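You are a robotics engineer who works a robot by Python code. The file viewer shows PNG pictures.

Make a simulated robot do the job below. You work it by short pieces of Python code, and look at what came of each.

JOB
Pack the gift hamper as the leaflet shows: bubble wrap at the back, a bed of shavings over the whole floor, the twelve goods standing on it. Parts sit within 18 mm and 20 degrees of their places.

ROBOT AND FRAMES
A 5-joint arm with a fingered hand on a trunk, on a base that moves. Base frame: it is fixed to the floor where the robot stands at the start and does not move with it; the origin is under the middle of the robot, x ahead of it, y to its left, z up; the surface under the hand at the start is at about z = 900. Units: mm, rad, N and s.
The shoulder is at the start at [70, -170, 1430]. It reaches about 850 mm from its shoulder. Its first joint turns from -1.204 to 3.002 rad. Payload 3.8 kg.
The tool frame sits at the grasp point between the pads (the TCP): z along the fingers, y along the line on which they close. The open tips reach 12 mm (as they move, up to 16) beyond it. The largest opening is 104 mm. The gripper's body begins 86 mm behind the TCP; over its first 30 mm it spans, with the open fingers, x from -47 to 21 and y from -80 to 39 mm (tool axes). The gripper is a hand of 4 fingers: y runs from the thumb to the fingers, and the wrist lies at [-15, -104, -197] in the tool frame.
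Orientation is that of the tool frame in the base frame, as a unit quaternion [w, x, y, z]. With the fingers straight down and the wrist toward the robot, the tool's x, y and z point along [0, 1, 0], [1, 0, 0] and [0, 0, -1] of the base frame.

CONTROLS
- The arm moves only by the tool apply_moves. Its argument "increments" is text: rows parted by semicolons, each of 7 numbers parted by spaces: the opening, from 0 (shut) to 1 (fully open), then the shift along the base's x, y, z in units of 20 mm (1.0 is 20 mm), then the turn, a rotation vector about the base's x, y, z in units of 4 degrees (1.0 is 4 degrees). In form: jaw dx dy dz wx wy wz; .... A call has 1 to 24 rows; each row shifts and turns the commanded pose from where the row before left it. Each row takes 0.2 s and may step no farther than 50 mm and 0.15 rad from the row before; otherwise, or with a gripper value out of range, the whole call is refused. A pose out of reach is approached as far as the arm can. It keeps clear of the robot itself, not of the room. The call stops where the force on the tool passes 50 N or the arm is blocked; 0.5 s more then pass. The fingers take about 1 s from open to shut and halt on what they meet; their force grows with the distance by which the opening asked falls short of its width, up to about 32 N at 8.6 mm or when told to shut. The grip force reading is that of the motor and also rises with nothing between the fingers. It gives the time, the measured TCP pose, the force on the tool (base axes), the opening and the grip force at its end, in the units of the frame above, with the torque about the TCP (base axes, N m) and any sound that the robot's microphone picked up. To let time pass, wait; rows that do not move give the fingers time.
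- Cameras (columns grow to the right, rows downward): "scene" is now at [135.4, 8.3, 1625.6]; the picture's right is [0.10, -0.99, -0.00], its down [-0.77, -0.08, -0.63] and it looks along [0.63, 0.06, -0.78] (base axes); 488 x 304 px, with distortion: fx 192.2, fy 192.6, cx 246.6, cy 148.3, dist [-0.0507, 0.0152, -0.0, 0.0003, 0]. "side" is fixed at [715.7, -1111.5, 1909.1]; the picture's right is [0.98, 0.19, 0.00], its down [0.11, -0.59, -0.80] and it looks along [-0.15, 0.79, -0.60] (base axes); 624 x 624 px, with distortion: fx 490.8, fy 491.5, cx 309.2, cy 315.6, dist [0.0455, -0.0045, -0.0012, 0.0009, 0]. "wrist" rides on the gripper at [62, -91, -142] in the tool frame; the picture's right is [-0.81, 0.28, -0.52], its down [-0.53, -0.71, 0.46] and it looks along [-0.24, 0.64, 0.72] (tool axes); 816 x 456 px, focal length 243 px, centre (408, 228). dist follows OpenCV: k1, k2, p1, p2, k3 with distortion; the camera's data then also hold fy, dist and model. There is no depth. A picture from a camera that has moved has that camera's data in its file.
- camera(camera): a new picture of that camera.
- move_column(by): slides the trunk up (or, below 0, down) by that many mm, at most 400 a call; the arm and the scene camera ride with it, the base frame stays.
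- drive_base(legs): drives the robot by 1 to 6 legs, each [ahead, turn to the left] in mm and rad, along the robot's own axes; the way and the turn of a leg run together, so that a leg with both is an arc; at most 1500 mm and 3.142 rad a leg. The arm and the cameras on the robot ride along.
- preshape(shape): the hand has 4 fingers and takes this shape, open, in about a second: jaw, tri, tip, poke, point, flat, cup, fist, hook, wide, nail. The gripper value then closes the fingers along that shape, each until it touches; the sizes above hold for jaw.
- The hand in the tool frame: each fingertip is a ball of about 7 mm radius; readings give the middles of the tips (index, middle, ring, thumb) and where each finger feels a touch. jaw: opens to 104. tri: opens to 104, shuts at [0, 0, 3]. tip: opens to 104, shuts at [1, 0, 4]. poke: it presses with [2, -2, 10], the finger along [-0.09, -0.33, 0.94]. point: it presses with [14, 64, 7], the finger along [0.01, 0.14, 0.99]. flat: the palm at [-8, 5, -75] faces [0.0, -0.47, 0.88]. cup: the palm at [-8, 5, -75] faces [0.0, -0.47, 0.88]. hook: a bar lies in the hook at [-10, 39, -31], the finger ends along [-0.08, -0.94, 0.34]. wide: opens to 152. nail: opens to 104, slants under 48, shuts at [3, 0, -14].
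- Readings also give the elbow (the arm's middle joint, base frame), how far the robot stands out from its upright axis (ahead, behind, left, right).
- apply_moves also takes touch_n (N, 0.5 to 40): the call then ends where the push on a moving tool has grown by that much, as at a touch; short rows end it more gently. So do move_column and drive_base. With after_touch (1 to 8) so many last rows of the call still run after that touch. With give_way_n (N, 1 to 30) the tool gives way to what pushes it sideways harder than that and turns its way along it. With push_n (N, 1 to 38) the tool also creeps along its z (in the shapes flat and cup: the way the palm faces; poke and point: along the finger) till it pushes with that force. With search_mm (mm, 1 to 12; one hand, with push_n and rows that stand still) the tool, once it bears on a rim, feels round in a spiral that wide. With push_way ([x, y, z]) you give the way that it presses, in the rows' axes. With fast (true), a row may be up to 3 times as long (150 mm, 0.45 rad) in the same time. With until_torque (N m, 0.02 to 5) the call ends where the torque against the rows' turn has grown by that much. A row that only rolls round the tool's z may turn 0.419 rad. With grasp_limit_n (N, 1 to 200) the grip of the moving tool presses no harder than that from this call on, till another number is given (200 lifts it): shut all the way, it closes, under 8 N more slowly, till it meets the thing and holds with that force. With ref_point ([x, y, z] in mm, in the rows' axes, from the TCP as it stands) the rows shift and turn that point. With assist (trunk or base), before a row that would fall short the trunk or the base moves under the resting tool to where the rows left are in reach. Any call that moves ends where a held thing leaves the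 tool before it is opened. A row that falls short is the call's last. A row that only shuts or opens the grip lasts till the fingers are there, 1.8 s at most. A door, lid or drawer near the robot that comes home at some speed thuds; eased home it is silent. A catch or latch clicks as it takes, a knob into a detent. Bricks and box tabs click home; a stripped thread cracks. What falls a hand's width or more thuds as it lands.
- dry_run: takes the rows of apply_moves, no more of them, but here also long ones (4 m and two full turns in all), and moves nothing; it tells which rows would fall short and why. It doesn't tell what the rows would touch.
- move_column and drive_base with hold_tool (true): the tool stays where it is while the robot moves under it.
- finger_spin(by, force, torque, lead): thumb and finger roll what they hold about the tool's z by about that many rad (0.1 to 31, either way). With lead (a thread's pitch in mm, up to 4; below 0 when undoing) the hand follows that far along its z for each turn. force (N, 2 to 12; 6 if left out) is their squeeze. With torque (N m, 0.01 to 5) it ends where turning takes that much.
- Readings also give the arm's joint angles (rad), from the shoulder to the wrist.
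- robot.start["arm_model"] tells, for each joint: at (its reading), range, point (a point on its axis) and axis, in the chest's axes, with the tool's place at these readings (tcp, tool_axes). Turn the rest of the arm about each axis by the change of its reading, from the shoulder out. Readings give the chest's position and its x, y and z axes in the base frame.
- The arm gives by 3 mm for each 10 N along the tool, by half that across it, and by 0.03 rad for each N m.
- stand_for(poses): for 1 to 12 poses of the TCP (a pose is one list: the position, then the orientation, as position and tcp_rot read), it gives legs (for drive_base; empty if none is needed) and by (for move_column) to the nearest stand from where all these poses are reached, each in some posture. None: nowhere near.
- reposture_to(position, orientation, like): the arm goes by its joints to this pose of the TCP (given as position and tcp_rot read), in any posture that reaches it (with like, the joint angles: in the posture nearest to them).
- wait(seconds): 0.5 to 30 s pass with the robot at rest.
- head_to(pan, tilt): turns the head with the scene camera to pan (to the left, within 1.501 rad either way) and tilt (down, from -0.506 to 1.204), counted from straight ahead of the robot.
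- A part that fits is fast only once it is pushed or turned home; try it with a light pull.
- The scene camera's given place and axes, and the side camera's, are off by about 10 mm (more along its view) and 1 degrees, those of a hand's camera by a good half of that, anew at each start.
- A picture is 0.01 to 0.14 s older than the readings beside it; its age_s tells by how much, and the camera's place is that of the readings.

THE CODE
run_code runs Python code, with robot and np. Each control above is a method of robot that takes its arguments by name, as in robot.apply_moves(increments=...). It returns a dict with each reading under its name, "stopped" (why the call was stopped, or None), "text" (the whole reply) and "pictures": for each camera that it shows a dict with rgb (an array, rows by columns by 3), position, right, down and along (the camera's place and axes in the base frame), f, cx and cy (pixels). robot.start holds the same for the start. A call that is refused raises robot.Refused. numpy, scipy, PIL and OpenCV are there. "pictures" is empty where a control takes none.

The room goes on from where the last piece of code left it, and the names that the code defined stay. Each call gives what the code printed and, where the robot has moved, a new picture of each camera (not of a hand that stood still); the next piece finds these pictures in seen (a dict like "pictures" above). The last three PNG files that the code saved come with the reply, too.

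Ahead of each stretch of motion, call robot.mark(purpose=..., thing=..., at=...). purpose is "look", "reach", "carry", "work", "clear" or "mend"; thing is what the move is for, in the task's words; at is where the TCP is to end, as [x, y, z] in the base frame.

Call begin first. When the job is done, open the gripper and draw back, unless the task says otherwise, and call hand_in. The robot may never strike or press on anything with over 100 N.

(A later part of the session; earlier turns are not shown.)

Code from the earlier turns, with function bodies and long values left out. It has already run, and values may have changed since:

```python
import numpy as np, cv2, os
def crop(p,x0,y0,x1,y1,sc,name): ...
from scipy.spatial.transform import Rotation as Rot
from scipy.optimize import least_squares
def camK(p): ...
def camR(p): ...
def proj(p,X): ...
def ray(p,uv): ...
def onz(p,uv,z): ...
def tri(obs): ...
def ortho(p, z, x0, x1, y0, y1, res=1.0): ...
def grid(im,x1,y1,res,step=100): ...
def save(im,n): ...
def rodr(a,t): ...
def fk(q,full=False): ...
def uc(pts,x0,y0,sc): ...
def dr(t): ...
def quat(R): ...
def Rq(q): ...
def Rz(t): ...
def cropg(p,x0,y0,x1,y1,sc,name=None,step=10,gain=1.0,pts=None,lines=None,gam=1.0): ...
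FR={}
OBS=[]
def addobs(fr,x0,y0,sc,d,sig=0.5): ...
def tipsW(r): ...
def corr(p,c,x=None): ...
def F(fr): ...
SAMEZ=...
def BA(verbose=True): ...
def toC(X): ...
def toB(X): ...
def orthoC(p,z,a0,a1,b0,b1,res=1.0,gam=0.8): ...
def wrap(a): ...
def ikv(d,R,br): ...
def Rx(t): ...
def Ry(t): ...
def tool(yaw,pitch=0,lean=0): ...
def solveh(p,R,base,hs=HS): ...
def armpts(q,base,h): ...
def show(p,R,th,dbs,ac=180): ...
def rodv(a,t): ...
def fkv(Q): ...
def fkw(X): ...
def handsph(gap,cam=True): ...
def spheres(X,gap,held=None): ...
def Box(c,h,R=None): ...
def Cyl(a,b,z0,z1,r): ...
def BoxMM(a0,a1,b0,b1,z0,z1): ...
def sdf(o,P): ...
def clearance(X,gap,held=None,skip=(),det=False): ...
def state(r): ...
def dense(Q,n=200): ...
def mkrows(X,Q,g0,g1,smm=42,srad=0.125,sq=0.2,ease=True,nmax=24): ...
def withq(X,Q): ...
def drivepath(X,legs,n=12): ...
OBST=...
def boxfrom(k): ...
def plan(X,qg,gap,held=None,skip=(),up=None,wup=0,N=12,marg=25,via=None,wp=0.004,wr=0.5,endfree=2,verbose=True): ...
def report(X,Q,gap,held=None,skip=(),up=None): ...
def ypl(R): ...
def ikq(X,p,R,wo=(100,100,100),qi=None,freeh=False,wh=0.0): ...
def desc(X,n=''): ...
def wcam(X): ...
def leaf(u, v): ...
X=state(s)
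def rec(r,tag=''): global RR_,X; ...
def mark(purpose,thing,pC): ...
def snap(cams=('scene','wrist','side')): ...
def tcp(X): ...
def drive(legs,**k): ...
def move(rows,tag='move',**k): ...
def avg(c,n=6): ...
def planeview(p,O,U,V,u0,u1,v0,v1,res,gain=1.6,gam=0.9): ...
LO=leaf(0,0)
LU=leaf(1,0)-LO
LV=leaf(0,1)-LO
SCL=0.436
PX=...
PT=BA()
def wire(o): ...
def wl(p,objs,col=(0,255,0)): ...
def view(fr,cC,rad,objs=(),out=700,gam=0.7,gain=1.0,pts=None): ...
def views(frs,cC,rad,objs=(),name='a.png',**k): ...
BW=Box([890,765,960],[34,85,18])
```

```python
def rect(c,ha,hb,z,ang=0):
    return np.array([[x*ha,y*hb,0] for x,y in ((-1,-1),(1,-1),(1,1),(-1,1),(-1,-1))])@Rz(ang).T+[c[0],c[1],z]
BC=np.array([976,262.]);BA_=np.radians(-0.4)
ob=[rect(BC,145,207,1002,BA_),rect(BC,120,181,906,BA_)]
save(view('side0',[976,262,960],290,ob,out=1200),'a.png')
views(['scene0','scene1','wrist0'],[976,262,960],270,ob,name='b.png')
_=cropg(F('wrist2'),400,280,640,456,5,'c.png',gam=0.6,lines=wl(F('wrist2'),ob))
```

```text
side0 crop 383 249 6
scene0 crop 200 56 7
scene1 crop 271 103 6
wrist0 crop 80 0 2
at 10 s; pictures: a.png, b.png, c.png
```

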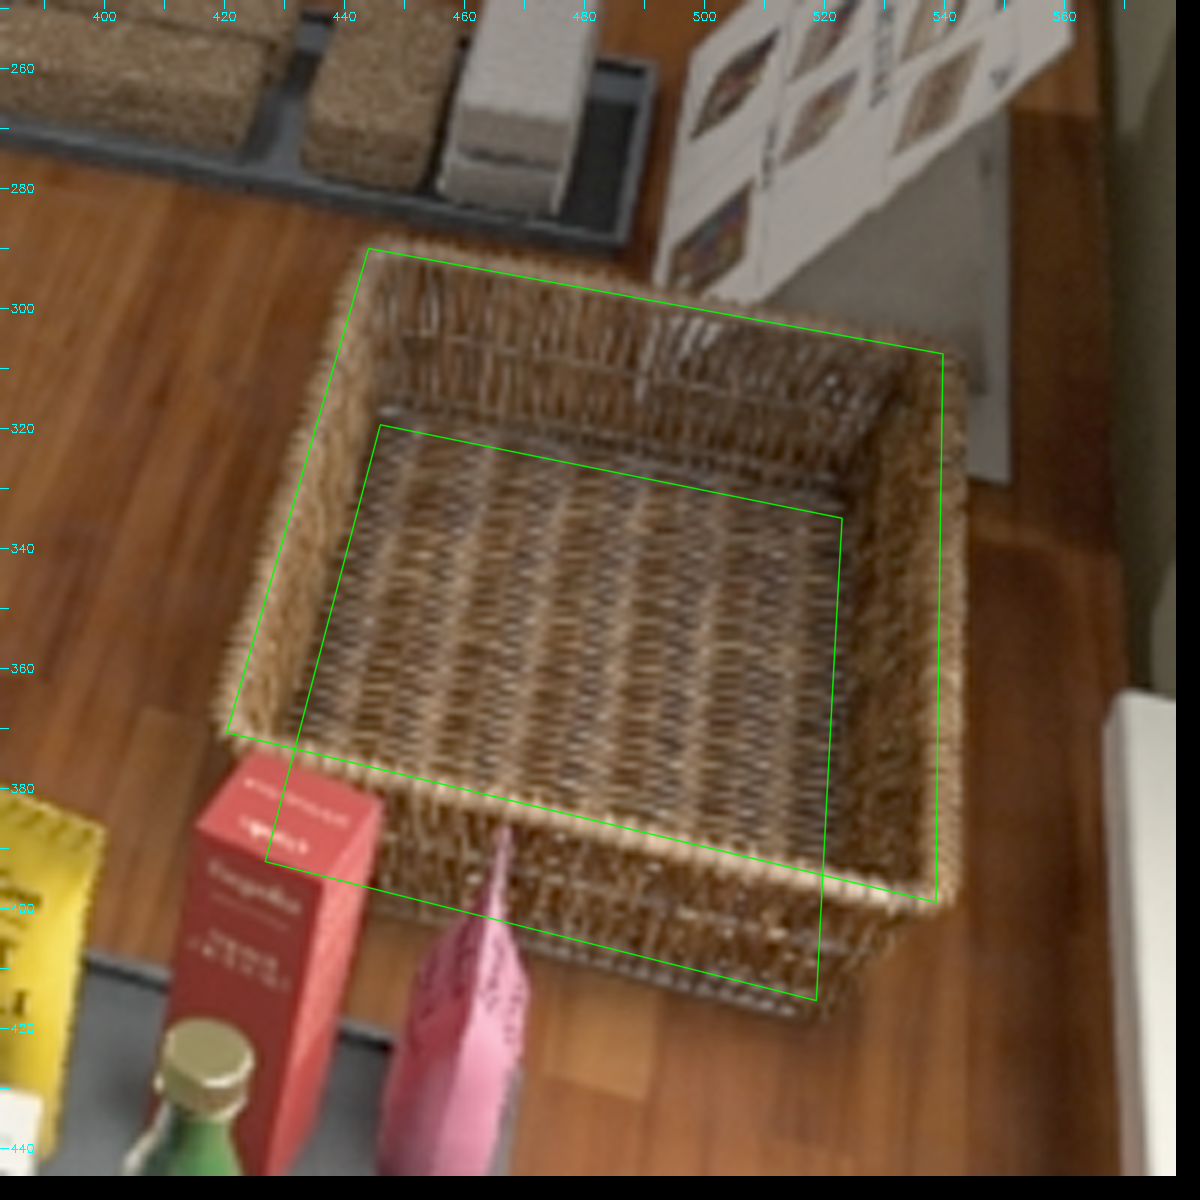

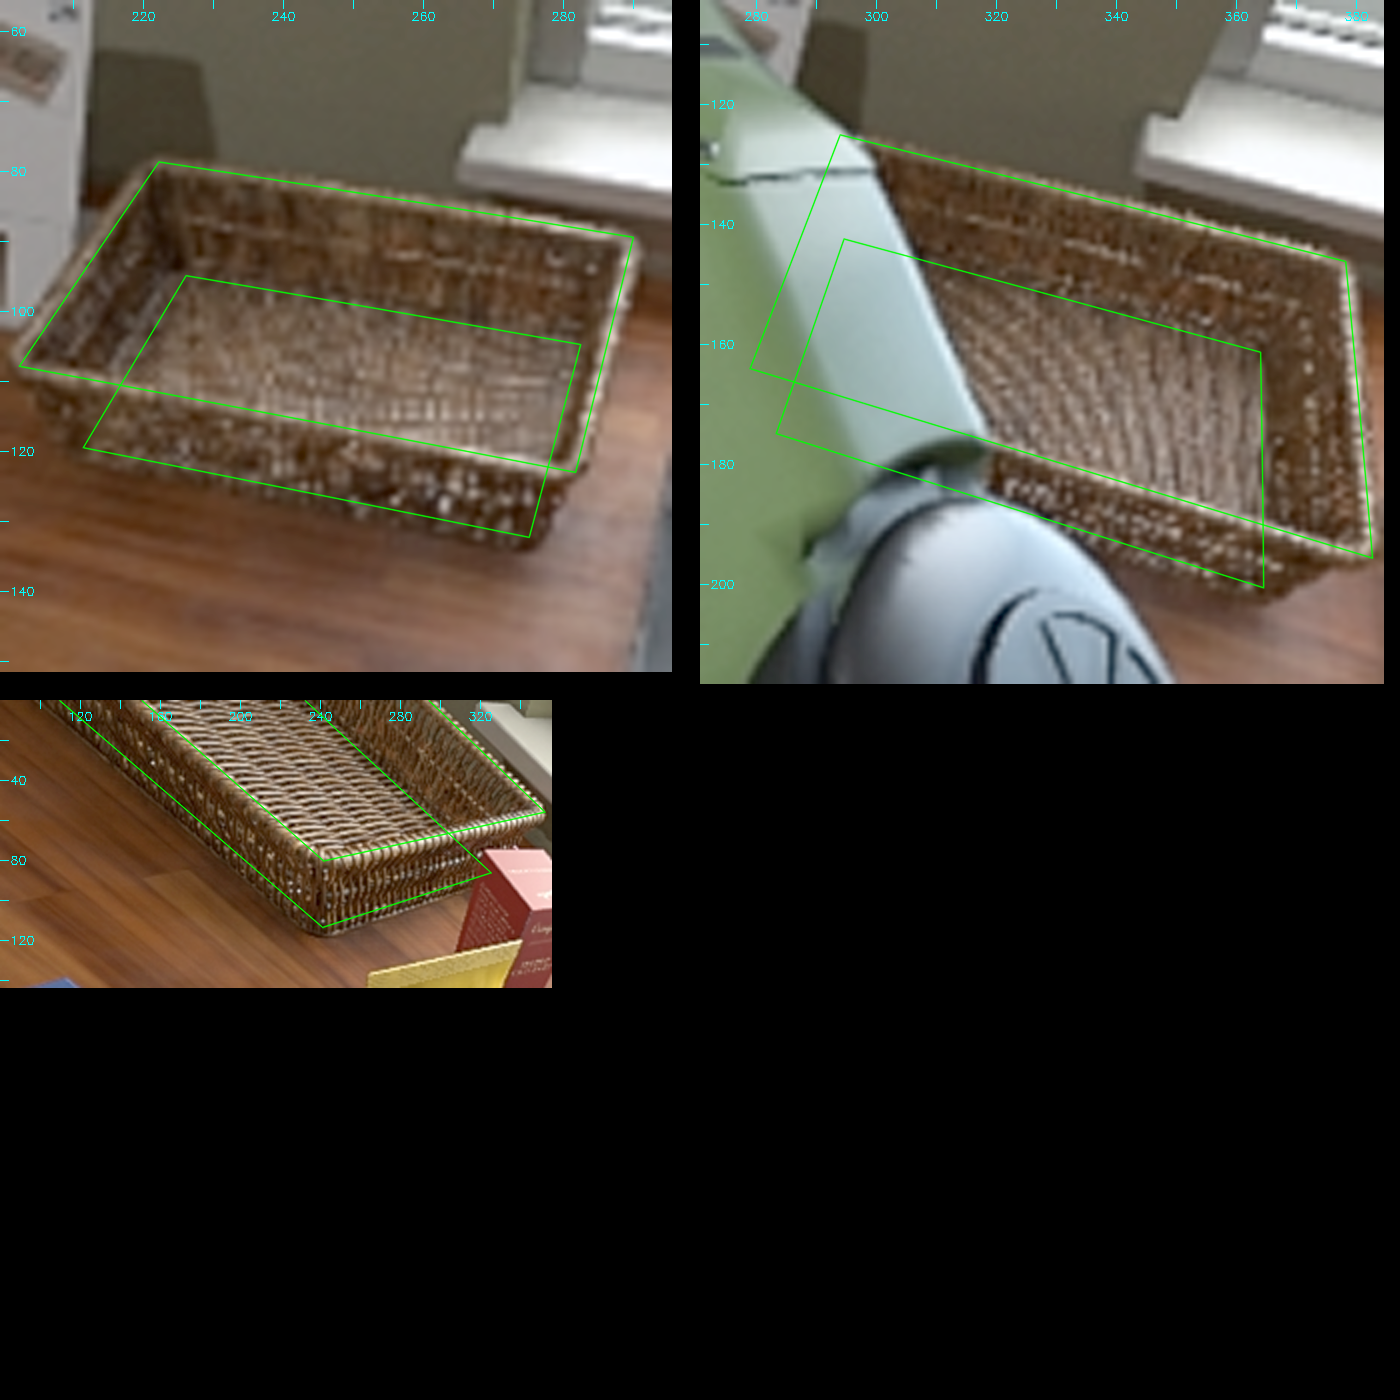

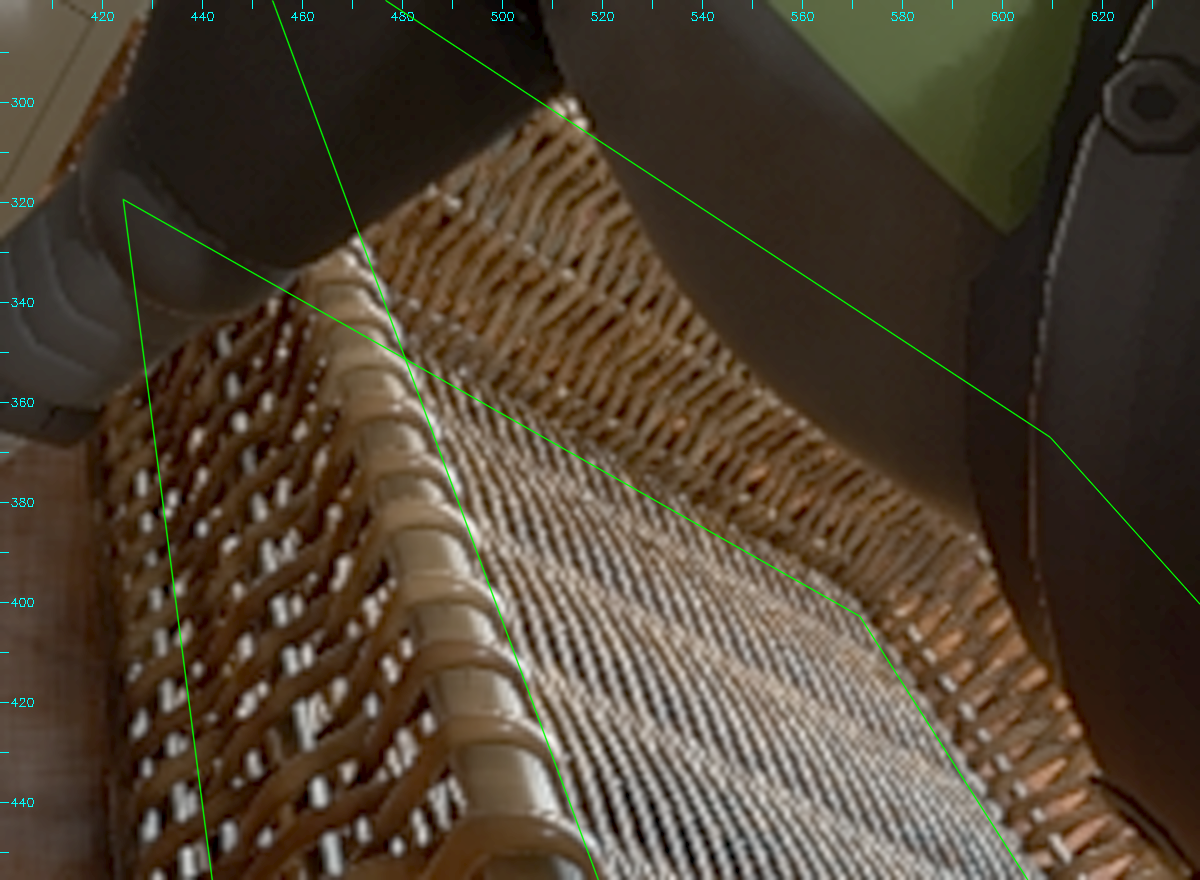

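```python
RIM=[]
def addrim(fr,x0,y0,sc,d,sg=0.6):
    for k,v in d.items():
        for u in v: RIM.append((fr,k,uc([u],x0,y0,sc)[0],sg))
addrim('side0',383,249,6,dict(L=[(420,249),(900,337)],R=[(400,775),(880,893)],N=[(348,310),(238,680)],F=[(953,420),(948,830)]))
addrim('wrist2',400,280,5,dict(L=[(345,300),(430,560),(520,840)],F=[(568,108)]),1.5)
addrim('wrist0',220,60,4,dict(R=[(140,68),(400,22)]),1.0)
addrim('wrist0',0,60,5,dict(N=[(1090,10),(1160,70)]),1.0)
addrim('scene1',290,100,6,dict(F=[(100,172),(480,266)],R=[(537,330),(550,520)],N=[(220,474),(500,563)]))
addrim('scene0',90,30,5,dict(F=[(720,252),(950,287)],R=[(993,340),(968,440)],N=[(620,405),(900,459)],L=[(640,275),(585,360)]),0.7)
def fitrim():
    def res(x):
        r=[]
        for fr,k,uv,sg in RIM:
            p=F(fr);Rr=rect(x[:2],x[2],x[3],x[4],x[5]);i={'R':0,'F':1,'L':2,'N':3}[k]
            A,B=toB(Rr[i]),toB(Rr[i+1]);v=ray(p,uv)[0];n=np.cross(A-p['position'],B-p['position']);n/=np.linalg.norm(n)
            r.append(n@v*p['f']/sg)
        return np.array(r)
    so=least_squares(res,[978,263,148,212,1001,0],x_scale=[1,1,1,1,1,.01],loss='soft_l1');print(so.x,np.degrees(so.x[5]),so.fun.round(1));return so.x
bx=fitrim()
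BC=bx[:2].copy();BANG=bx[5]
def setbasket():
    Rb=Rz(BANG);t=np.arctan2(23,96)
    for k,c,h,R in (('N',[-136,0,951],[4,205,52],Ry(-t)),('F',[136,0,951],[4,205,52],Ry(t)),('L',[0,199,951],[142,4,52],Rx(-t)),('R',[0,-199,951],[142,4,52],Rx(t))):
        OBST['basket#'+k]=Box(Rb@np.array(c)+[BC[0],BC[1],0],h,Rb@R)
    for k,c,h in (('n',[-148,0,1001],[6,217,6]),('f',[148,0,1001],[6,217,6]),('l',[0,212,1001],[153,6,6]),('r',[0,-212,1001],[153,6,6])):
        OBST['basket#'+k]=Box(Rb@np.array(c)+[BC[0],BC[1],0],h,Rb)
setbasket()
del OBST['pads']
OBST['bw1']=Box([894,770,963],[35,85,18]);OBST['bw2']=Box([889,768,926],[35,85,18])
OBST['sC']=Box([803,770,932],[36,85,25]);OBST['sA']=Box([645,728,932],[85,36,25]);OBST['sB']=Box([645,828,932],[85,36,25])
OBST['leaflet']=Box([1068,721,1033],[3,212,152],Rz(-0.011)@Ry(np.arctan2(152,262)))
views(['side0','scene2','wrist1','scene0'],[720,770,930],230,[OBST[k] for k in ('sA','sB','sC','bw1')])
for z in (1030,1000,968):
    Y=ikq(X,np.array([894,773,z]),tool(0,0),qi=[0.6,0.8,0.6,-1.1,1.15],wo=(100,100,100));desc(Y);print(clearance(Y,95,det=True))
```

```text
[ 978.054  266.754  148.33   211.887 1000.329   -0.011] -0.6240300865106325 [ 0.3  0.5 -0.4  0.1  0.2 -0.2 -0.1  0.2 -0.   0.1  0.3  1.2 -0.7  1.   0.1 -0.1 -1.  -0.4  0.3 -0.3 -0.5  0.2  0.1  0.6  0.2  0.2  0.4  0.3 -1.  -1.9]
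side0 crop 364 201 6
scene2 crop 158 123 7
wrist1 crop 175 298 1
scene0 crop 103 80 8
 base [202. 309.] 91.4 h 1430.0 q [ 0.62  0.83  0.7  -1.25  1.13] tcp [ 894.  773. 1030.] ypl [-2.1  2.  -3.8] elbow [ 615.  548. 1261.]
[('bw1', (41, 0, 'hand15')), ('sC', (61, 0, 'hand15')), ('bw2', (75, 0, 'hand15')), ('leaflet', (91, 0, 'hand0')), ('counter', (119, 0, 'hand15'))]
 base [202. 309.] 91.4 h 1430.0 q [ 0.64  0.8   0.58 -1.13  1.14] tcp [ 894.  773. 1000.] ypl [-1.3  1.1 -2.3] elbow [ 609.  554. 1258.]
[('bw1', (17, 0, 'hand15')), ('sC', (31, 0, 'hand15')), ('bw2', (46, 0, 'hand15')), ('leaflet', (76, 0, 'hand0')), ('counter', (89, 0, 'hand15'))]
 base [202. 309.] 91.4 h 1430.0 q [ 0.69  0.78  0.4  -0.95  1.13] tcp [894. 773. 968.] ypl [ 0.  -0.   0.1] elbow [ 603.  565. 1262.]
[('sC', (1, 0, 'hand15')), ('bw1', (11, 0, 'hand16')), ('bw2', (18, 0, 'hand15')), ('counter', (57, 0, 'hand5')), ('leaflet', (59, 0, 'hand5'))]
at 10 s; pictures: a.png
```

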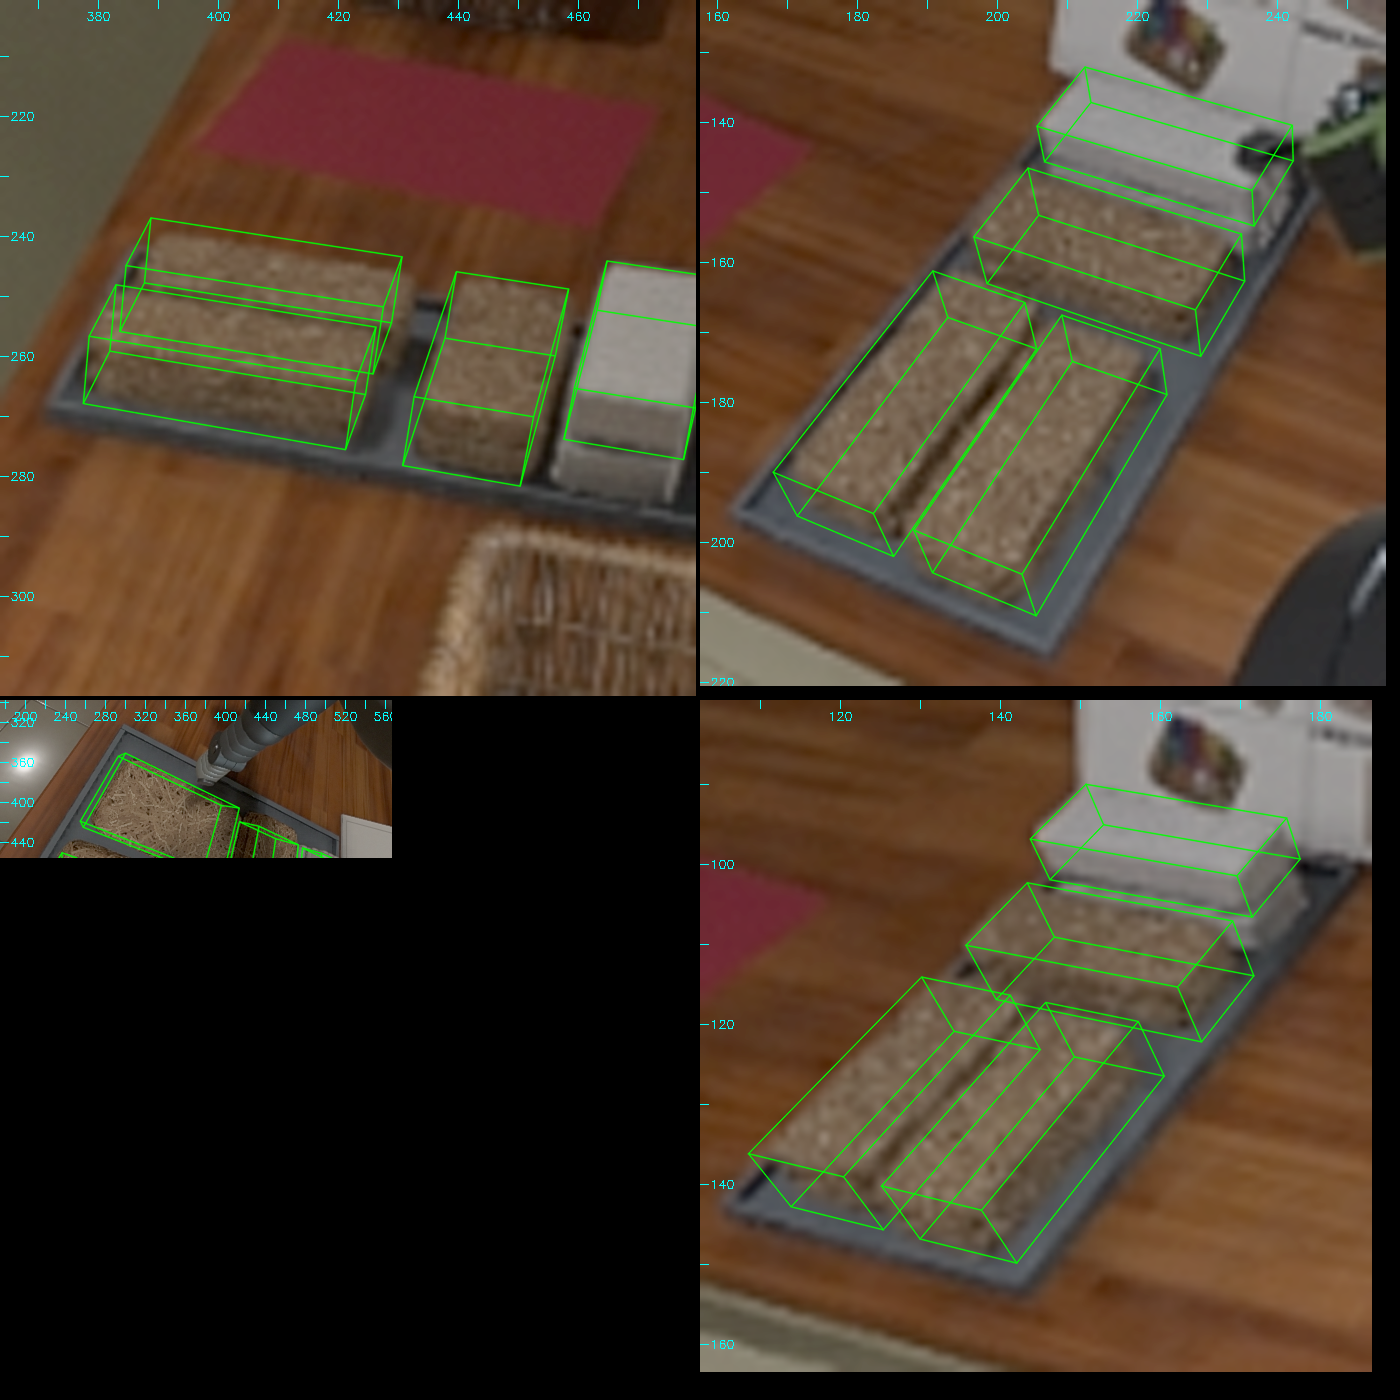

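```python
for k in ('sA','sB','sC'): OBST[k]['c'][2]=929;OBST[k]['h'][2]=22
OBST['sC']['c'][:2]=[804,778];OBST['sA']['c'][:2]=[647,737];OBST['sB']['c'][:2]=[649,829]
G=[1.0]
def op(gap): return float(np.clip(gap/104,0,1))
def goarm(Y,gap=None,held=None,skip=(),up=None,wup=0,marg=25,via=None,N=12,run=True,minc=3,tag='arm',rowk={},straight=False,**k):
    g1=G[0] if gap is None else op(gap)
    cg=max(RR_['finger_gap'],104*g1) if held is None else RR_['finger_gap']
    if straight: Q=np.array([X[4:],Y[4:]]);report(X,Q,cg,held,skip,up)
    else: Q=plan(X,Y[4:],cg,held,skip,up,wup,N=N,marg=marg,via=via)
    rows,Qs=mkrows(X,Q,G[0],g1,**rowk)
    c=clearance(withq(X,dense(Q,60)),cg,held,skip)[0].min()
    t=robot.dry_run(increments='; '.join(rows[:24]))['text'].split('\n')[0];print(' rows',len(rows),t)
    if not run: return Q
    if c<minc or 'every row' not in t: raise Exception('not run: clearance %.1f'%c)
    r=move(rows,tag,**k);G[0]=g1;return r
Y=ikq(X,np.array([893,773,1022]),tool(0,0),qi=[0.6,0.8,0.6,-1.1,1.15]);desc(Y)
mark('reach','bubble wrap',[894,773,968])
goarm(Y,gap=92,marg=28)
snap()
_=cropg(F('wrist3'),100,150,600,456,3,'a.png',gam=0.7,gain=1.2,lines=wl(F('wrist3'),[OBST[k] for k in ('bw1','bw2','sC')]))
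```

```text
base [202. 309.] 91.4 h 1430.0 q [ 0.62  0.82  0.68 -1.23  1.14] tcp [ 893.  773. 1022.] ypl [-1.9  1.9 -3.4] elbow [ 613.  548. 1259.]
 path len 219.0 straight 209.0 z 1022.0 1041.0 tilt None [('bw1', (28, 29, 'hand15')), ('sC', (58, 56, 'hand15')), ('leaflet', (61, 16, 'hand5')), ('bw2', (64, 27, 'hand15')), ('basket#l', (74, 0, 'hand10'))]
 rows 9 every row is in reach
arm t 12.6 stop None tcpC [ 892.1  773.4 1023.9] ypl [-2.4  2.1 -3.3] F [0.3 0.7 0.4] gap 90.5 gf 0.0 base [201.6 308.3] 91.44 h 1429.7 q [ 0.62  0.82  0.7  -1.24  1.15] ["joints allow a turn about the tool's z of: [0.0, 0.0]"]
frames ['scene3', 'wrist3', 'side3']
at 13 s; pictures: scene, wrist, side, a.png
```

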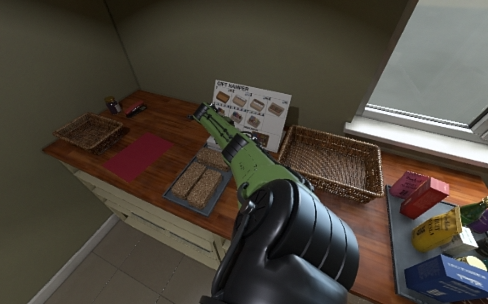

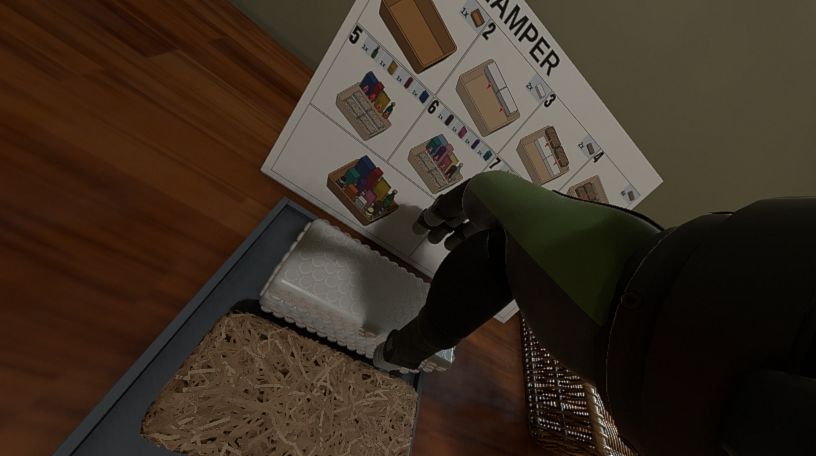

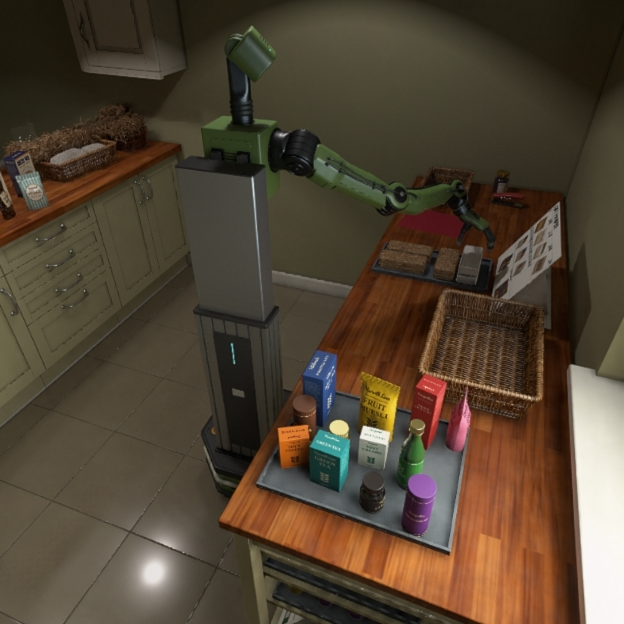

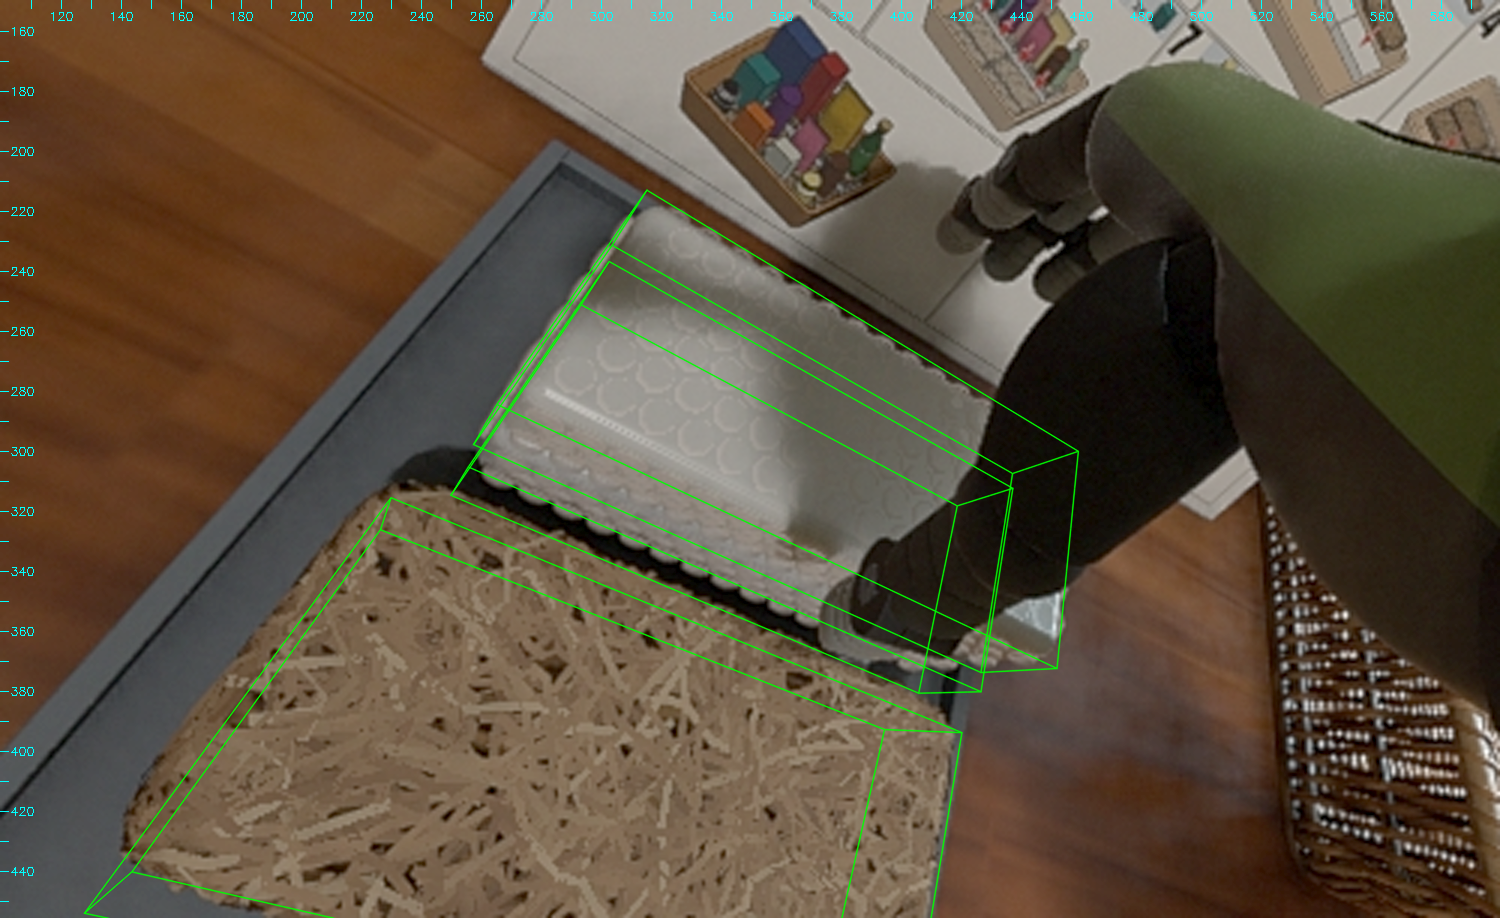

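```python
OBST['bw1']=Box([895,771,963],[34,85,18]);OBST['bw2']=Box([891,770,926],[34,85,18],Rz(0.01));OBST['sC']['c'][:2]=[806,781]
def inb(da,db,z): return np.r_[BC+Rz(BANG)[:2,:2]@np.array([da,db]),z]
def armclear(Y,skip=()):
    D,nh=clearance(Y,70,None,skip);return D[:,nh:].min(1)
def cands(p,R,bases,lift=0,skip=(),minc=15):
    out=[]
    for b in bases:
        for h,q in solveh(p,R,b):
            if h+lift>1484: continue
            Y=np.r_[b,h,q];c=armclear(Y,skip)[0]
            if c>=minc: out.append((Y,c))
    return out
for db in (87,-87):
    p=inb(76,db+2,929);print('target',p)
    for Y,c in cands(p,tool(-0.6),[(X[0],X[1],np.radians(t)) for t in range(0,131,5)]+[(X[0]-(b-X[1])*0.025,b,X[2]) for b in range(-200,560,20)]): desc(Y,'%3d'%c)
```

```text
target [1055.018  354.921  929.   ]
 22 base [202. 308.] 105.0 h 1011.0 q [ 1.66  1.95  0.48 -1.38 -0.13] tcp [1055.   355.1  929.1] ypl [-0.6  0.   0. ] elbow [ 685.  379. 1030.]
 47 base [202. 308.] 110.0 h 1060.0 q [ 1.68  2.05  0.35 -1.23 -0.16] tcp [1055.   355.1  929.1] ypl [-0.6  0.   0. ] elbow [ 674.  384. 1072.]
 63 base [209.  20.] 91.4 h 1116.0 q [ 1.26  1.21  0.29 -1.16  0.5 ] tcp [1055.   355.1  929.1] ypl [-0.6  0.   0. ] elbow [ 691.  225. 1107.]
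 36 base [208.  40.] 91.4 h 1060.0 q [ 1.3   1.26  0.43 -1.32  0.44] tcp [1055.   355.1  929.1] ypl [-0.6  0.   0. ] elbow [ 696.  230. 1061.]
 22 base [208.  60.] 91.4 h 1031.0 q [ 1.33  1.3   0.5  -1.39  0.39] tcp [1055.   355.1  929.1] ypl [-0.6  0.   0. ] elbow [ 699.  239. 1038.]
 21 base [198. 440.] 91.4 h 1022.0 q [ 1.76  1.85  0.49 -1.39 -0.3 ] tcp [1055.   355.   929.1] ypl [-0.6  0.   0. ] elbow [ 695.  426. 1033.]
 33 base [198. 460.] 91.4 h 1047.0 q [ 1.79  1.88  0.43 -1.32 -0.35] tcp [1055.   355.1  929.1] ypl [-0.6  0.   0. ] elbow [ 691.  435. 1054.]
 54 base [197. 480.] 91.4 h 1089.0 q [ 1.82  1.92  0.33 -1.2  -0.4 ] tcp [1055.1  355.1  929.1] ypl [-0.6  0.   0. ] elbow [ 687.  442. 1089.]
target [1053.123  180.932  929.   ]
 33 base [202. 308.] 25.0 h 1008.0 q [ 1.6   0.46  0.36 -1.31 -0.02] tcp [1053.1  181.   929.1] ypl [-0.6  0.   0. ] elbow [ 675.  175. 1047.]
 16 base [202. 308.] 30.0 h 977.0 q [ 1.62  0.57  0.45 -1.41 -0.04] tcp [1053.1  181.   929.1] ypl [-0.6  0.   0. ] elbow [ 684.  181. 1020.]
 30 base [202. 308.] 90.0 h 1046.0 q [ 1.81  1.88  0.46 -1.34 -0.38] tcp [1053.2  181.1  929.1] ypl [-0.6  0.   0. ] elbow [ 694.  270. 1050.]
 18 base [202. 280.] 91.4 h 1020.0 q [ 1.78  1.87  0.52 -1.41 -0.33] tcp [1053.1  181.1  929.1] ypl [-0.6  0.   0. ] elbow [ 697.  259. 1029.]
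 31 base [202. 300.] 91.4 h 1047.0 q [ 1.81  1.9   0.46 -1.34 -0.37] tcp [1053.2  181.1  929.1] ypl [-0.6  0.   0. ] elbow [ 693.  268. 1050.]
 51 base [201. 320.] 91.4 h 1089.0 q [ 1.84  1.94  0.35 -1.22 -0.43] tcp [1053.2  181.1  929.1] ypl [-0.6  0.   0. ] elbow [ 688.  276. 1085.]
at 13 s; pictures: none, as the robot has not moved
```

```python
Y=ikq(X,np.array([895,773,968]),tool(0,0));desc(Y)
def line(X,p,R,n=4,wo=(100,100,100)):
    p0,R0,_=fkw(X);p0=p0[0];R0=R0[0];Q=[X[4:]];rv=Rot.from_matrix(R@R0.T).as_rotvec()
    for t in np.linspace(0,1,n+1)[1:]:
        Q.append(ikq(X,p0+(np.array(p)-p0)*t,Rot.from_rotvec(rv*t).as_matrix()@R0,wo,qi=Q[-1])[4:])
    return np.array(Q)
def goline(p,R,gap=None,held=None,skip=(),smm=20,tag='line',wo=(100,100,100),minc=0,**k):
    Q=line(X,p,R,wo=wo);g1=G[0] if gap is None else op(gap);desc(withq(X,Q[-1])[0],' aim')
    report(X,Q,RR_['finger_gap'],held,skip)
    rows,_=mkrows(X,Q,G[0],g1,smm=smm,srad=0.08,sq=0.15)
    t=robot.dry_run(increments='; '.join(rows[:24]))['text'].split('\n')[0]
    c=clearance(withq(X,dense(Q,20)),RR_['finger_gap'],held,skip)[0].min()
    if 'every row' not in t or c<minc: raise Exception(t+' %.1f'%c)
    r=move(rows,tag,**k);G[0]=g1;return r
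def grip(n,gap=0):
    r=rec(robot.apply_moves(increments='%.3f 0 0 0 0 0 0'%op(gap),grasp_limit_n=n),'grip');G[0]=op(gap);print(r['fingertips']);return r
goline([895,773,968],tool(0,0))
grip(8)
snap()
```

```text
base [202. 308.] 91.4 h 1430.0 q [ 0.69  0.78  0.39 -0.93  1.12] tcp [895. 773. 968.] ypl [ 0.2 -0.   0.3] elbow [ 603.  566. 1263.]
 aim base [202. 308.] 91.4 h 1430.0 q [ 0.69  0.78  0.39 -0.93  1.12] tcp [895. 773. 968.] ypl [ 0.2 -0.   0.3] elbow [ 603.  566. 1263.]
 path len 56.0 straight 56.0 z 968.0 1024.0 tilt None [('sC', (7, 59, 'hand15')), ('bw1', (10, 36, 'hand5')), ('bw2', (18, 59, 'hand15')), ('counter', (57, 59, 'hand5')), ('leaflet', (60, 59, 'hand5'))]
line t 14.0 stop None tcpC [895.9 772.2 966.6] ypl [ 0.3 -0.   0.5] F [-0.8  0.8  0.3] gap 90.5 gf 0.1 base [202.  308.8] 91.43 h 1432.5 q [ 0.7   0.78  0.37 -0.91  1.12] ["joints allow a turn about the tool's z of: [0.0, 0.0]"]
grip t 15.6 stop None tcpC [896.1 772.3 966.5] ypl [ 0.3 -0.   0.5] F [0.8 1.  0. ] gap 69.3 gf 8.8 base [201.  308.5] 91.44 h 1430.8 q [ 0.7   0.78  0.37 -0.91  1.12] ['mean force: [-0.07, 0.29, -0.06]', 'touch: [[6.3, 37.6, 3.4], [-10.7, 37.3, 3.7], [-27.4, 37.4, -0.2], [0.8, -34.6, 2.4]]', "joints allow a turn about the tool's z of: [0.0, 0.0]"]
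[[5.3, 42.6, 4.0], [-10.6, 42.7, 4.3], [-27.1, 43.1, 0.0], [-0.4, -39.7, 2.9]]
frames ['scene4', 'wrist4', 'side4']
at 16 s; pictures: scene, wrist, side
```

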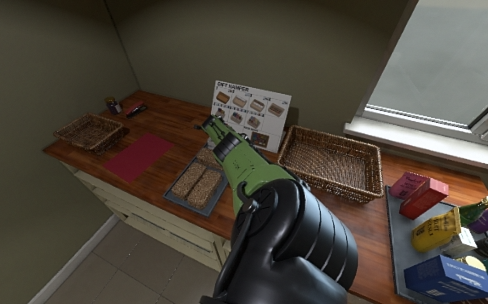

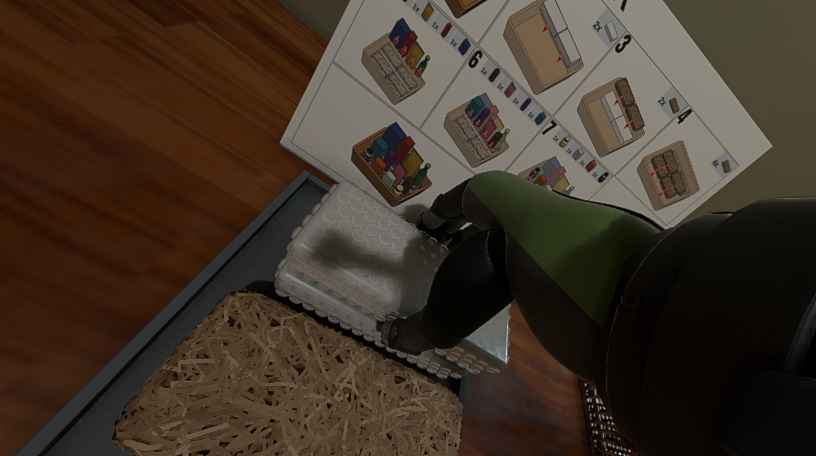

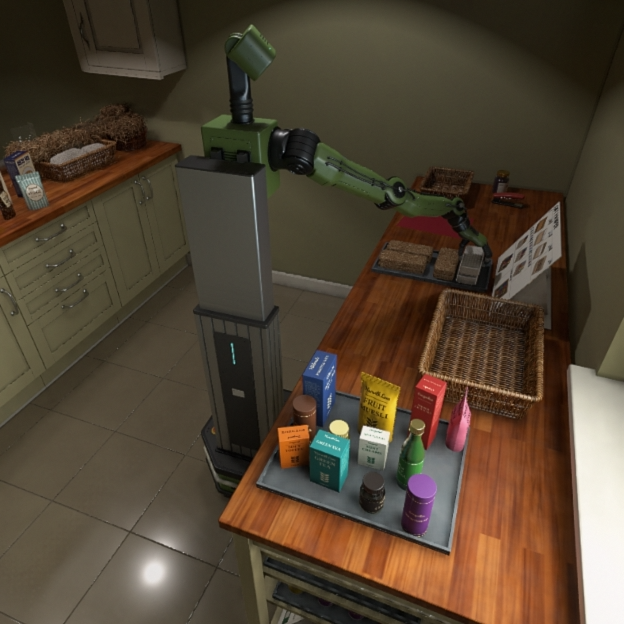

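```python
def lp(fr):
    return cv2.cvtColor(planeview(F(fr),LO,LU,LV,-10,430,-10,315,0.5,gain=1.7),cv2.COLOR_RGB2GRAY)
ims={f:lp(f) for f in ('wrist2','wrist3','wrist4')}
cn=cv2.goodFeaturesToTrack(ims['wrist2'],300,0.05,30).reshape(-1,2)
def l2uv(fr,xy): return proj(F(fr),toB(LO+(xy[0]*0.5-10)*LU+(xy[1]*0.5-10)*LV))[0]
def inhand(uv): return uv[0]>400 and uv[1]>160 or uv[0]>360 and uv[1]>300
n=0;LEAFPTS=[]
for c in cn:
    x,y=int(c[0]),int(c[1])
    if not(50<x<830 and 50<y<590): continue
    u2=l2uv('wrist2',(x,y))
    if inhand(u2) or u2[1]<15 or u2[0]<15: continue
    T=ims['wrist2'][y-20:y+21,x-20:x+21];got=[]
    for f in ('wrist3','wrist4'):
        S=ims[f][y-40:y+41,x-40:x+41];m=cv2.matchTemplate(S,T,cv2.TM_CCOEFF_NORMED);_,mx,_,l=cv2.minMaxLoc(m)
        if mx>0.9 and 0<l[0]<40 and 0<l[1]<40:
            sx=(m[l[1],l[0]+1]-m[l[1],l[0]-1])/(2*(2*mx-m[l[1],l[0]+1]-m[l[1],l[0]-1]));sy=(m[l[1]+1,l[0]]-m[l[1]-1,l[0]])/(2*(2*mx-m[l[1]+1,l[0]]-m[l[1]-1,l[0]]))
            u=l2uv(f,(x+l[0]-20+sx,y+l[1]-20+sy))
            if not inhand(u) and u[1]>10: got.append((f,u))
    if len(got)==2 and n<16:
        n+=1;OBS.append(('wrist2','lf%d'%n,u2,0.7))
        for f,u in got: OBS.append((f,'lf%d'%n,u,0.7))
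print(n)
addobs('wrist3',100,150,3,dict(sFL=(556,139),lBL=(482,62)),0.7)
addobs('wrist3',0,0,1,dict(lTR=(662.5,181)),0.7);addobs('wrist4',0,0,1,dict(lTR=(772,146),lBL=(280,144),sFL=(305,170.5)),0.9)
PT=BA()
for k in ['sNL','sNR','sFL','sFR','lTL','lTR','lBL','cNR','pNR','trNL','oNL','tbNR']: print(k,toC(PT[k]).round(1))
addrim('scene3',0,0,1,dict(L=[(287,135),(280,154)]),1.0);bx=fitrim()
OBST['bw1']=Box([897.5,771,963],[36,85,18])
_=cropg(F('wrist4'),200,150,560,400,4,'a.png',gam=0.7,gain=1.3,lines=wl(F('wrist4'),[OBST[k] for k in ('bw1',)]))
save(view('scene3',[976,262,960],270,[rect(bx[:2],bx[2],bx[3],bx[4],bx[5]),rect(bx[:2],121,184,906,bx[5])],out=1100),'b.png')
```

```text
16
scene [-0.045 -0.328 -0.489] [ -1.554 -10.188  -4.622] +- [0.189 0.153 0.105] [2.372 3.201 1.455]
side [-0.225 -0.224 -0.927] [ 0.009 -1.941 15.69 ] +- [0.118 0.1   0.119] [2.418 2.495 2.766]
wrist [ 0.551  0.069 -0.008] [ 0.177 -5.705 -4.254] +- [0.117 0.121 0.083] [1.012 1.2   0.592]
[('scene0', 'tFR', array([0.5, 1.7])), ('wrist0', 'th0', array([ 4.6, -8.3])), ('scene1', 'oNL', array([ 0.1, -2.4]))] 53.29336974027293
sNL [543.3 899.  913.9]
sNR [540.6 668.  913.9]
sFL [972.9 892.6 913.9]
sFR [969.5 662.5 913.9]
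lTL [1145.6  930.2 1163. ]
lTR [1139.5  508.6 1163.2]
lBL [993.4 931.8 902.9]
cNR [ 493.9 -459.3  897.6]
pNR [ 546.6 1099.8  897.7]
trNL [537.7  -5.4 913.9]
oNL [ 568.8  -40.5 1076.4]
tbNR [ 645.6 -300.   906.4]
[977.821 265.928 148.171 212.334 999.207  -0.012] -0.697925440946264 [ 0.2  0.1 -0.5  0.1  0.3 -0.1 -0.1  0.1 -0.   0.1  0.3  0.9 -0.7  1.2 -0.1 -0.3 -0.9 -0.4  0.3 -0.3 -0.5  0.2  0.1  0.7  0.2  0.3  0.4  0.2 -1.3 -2.2  0.7
  0.1]
scene3 crop 271 103 9
at 16 s; pictures: a.png, b.png
```

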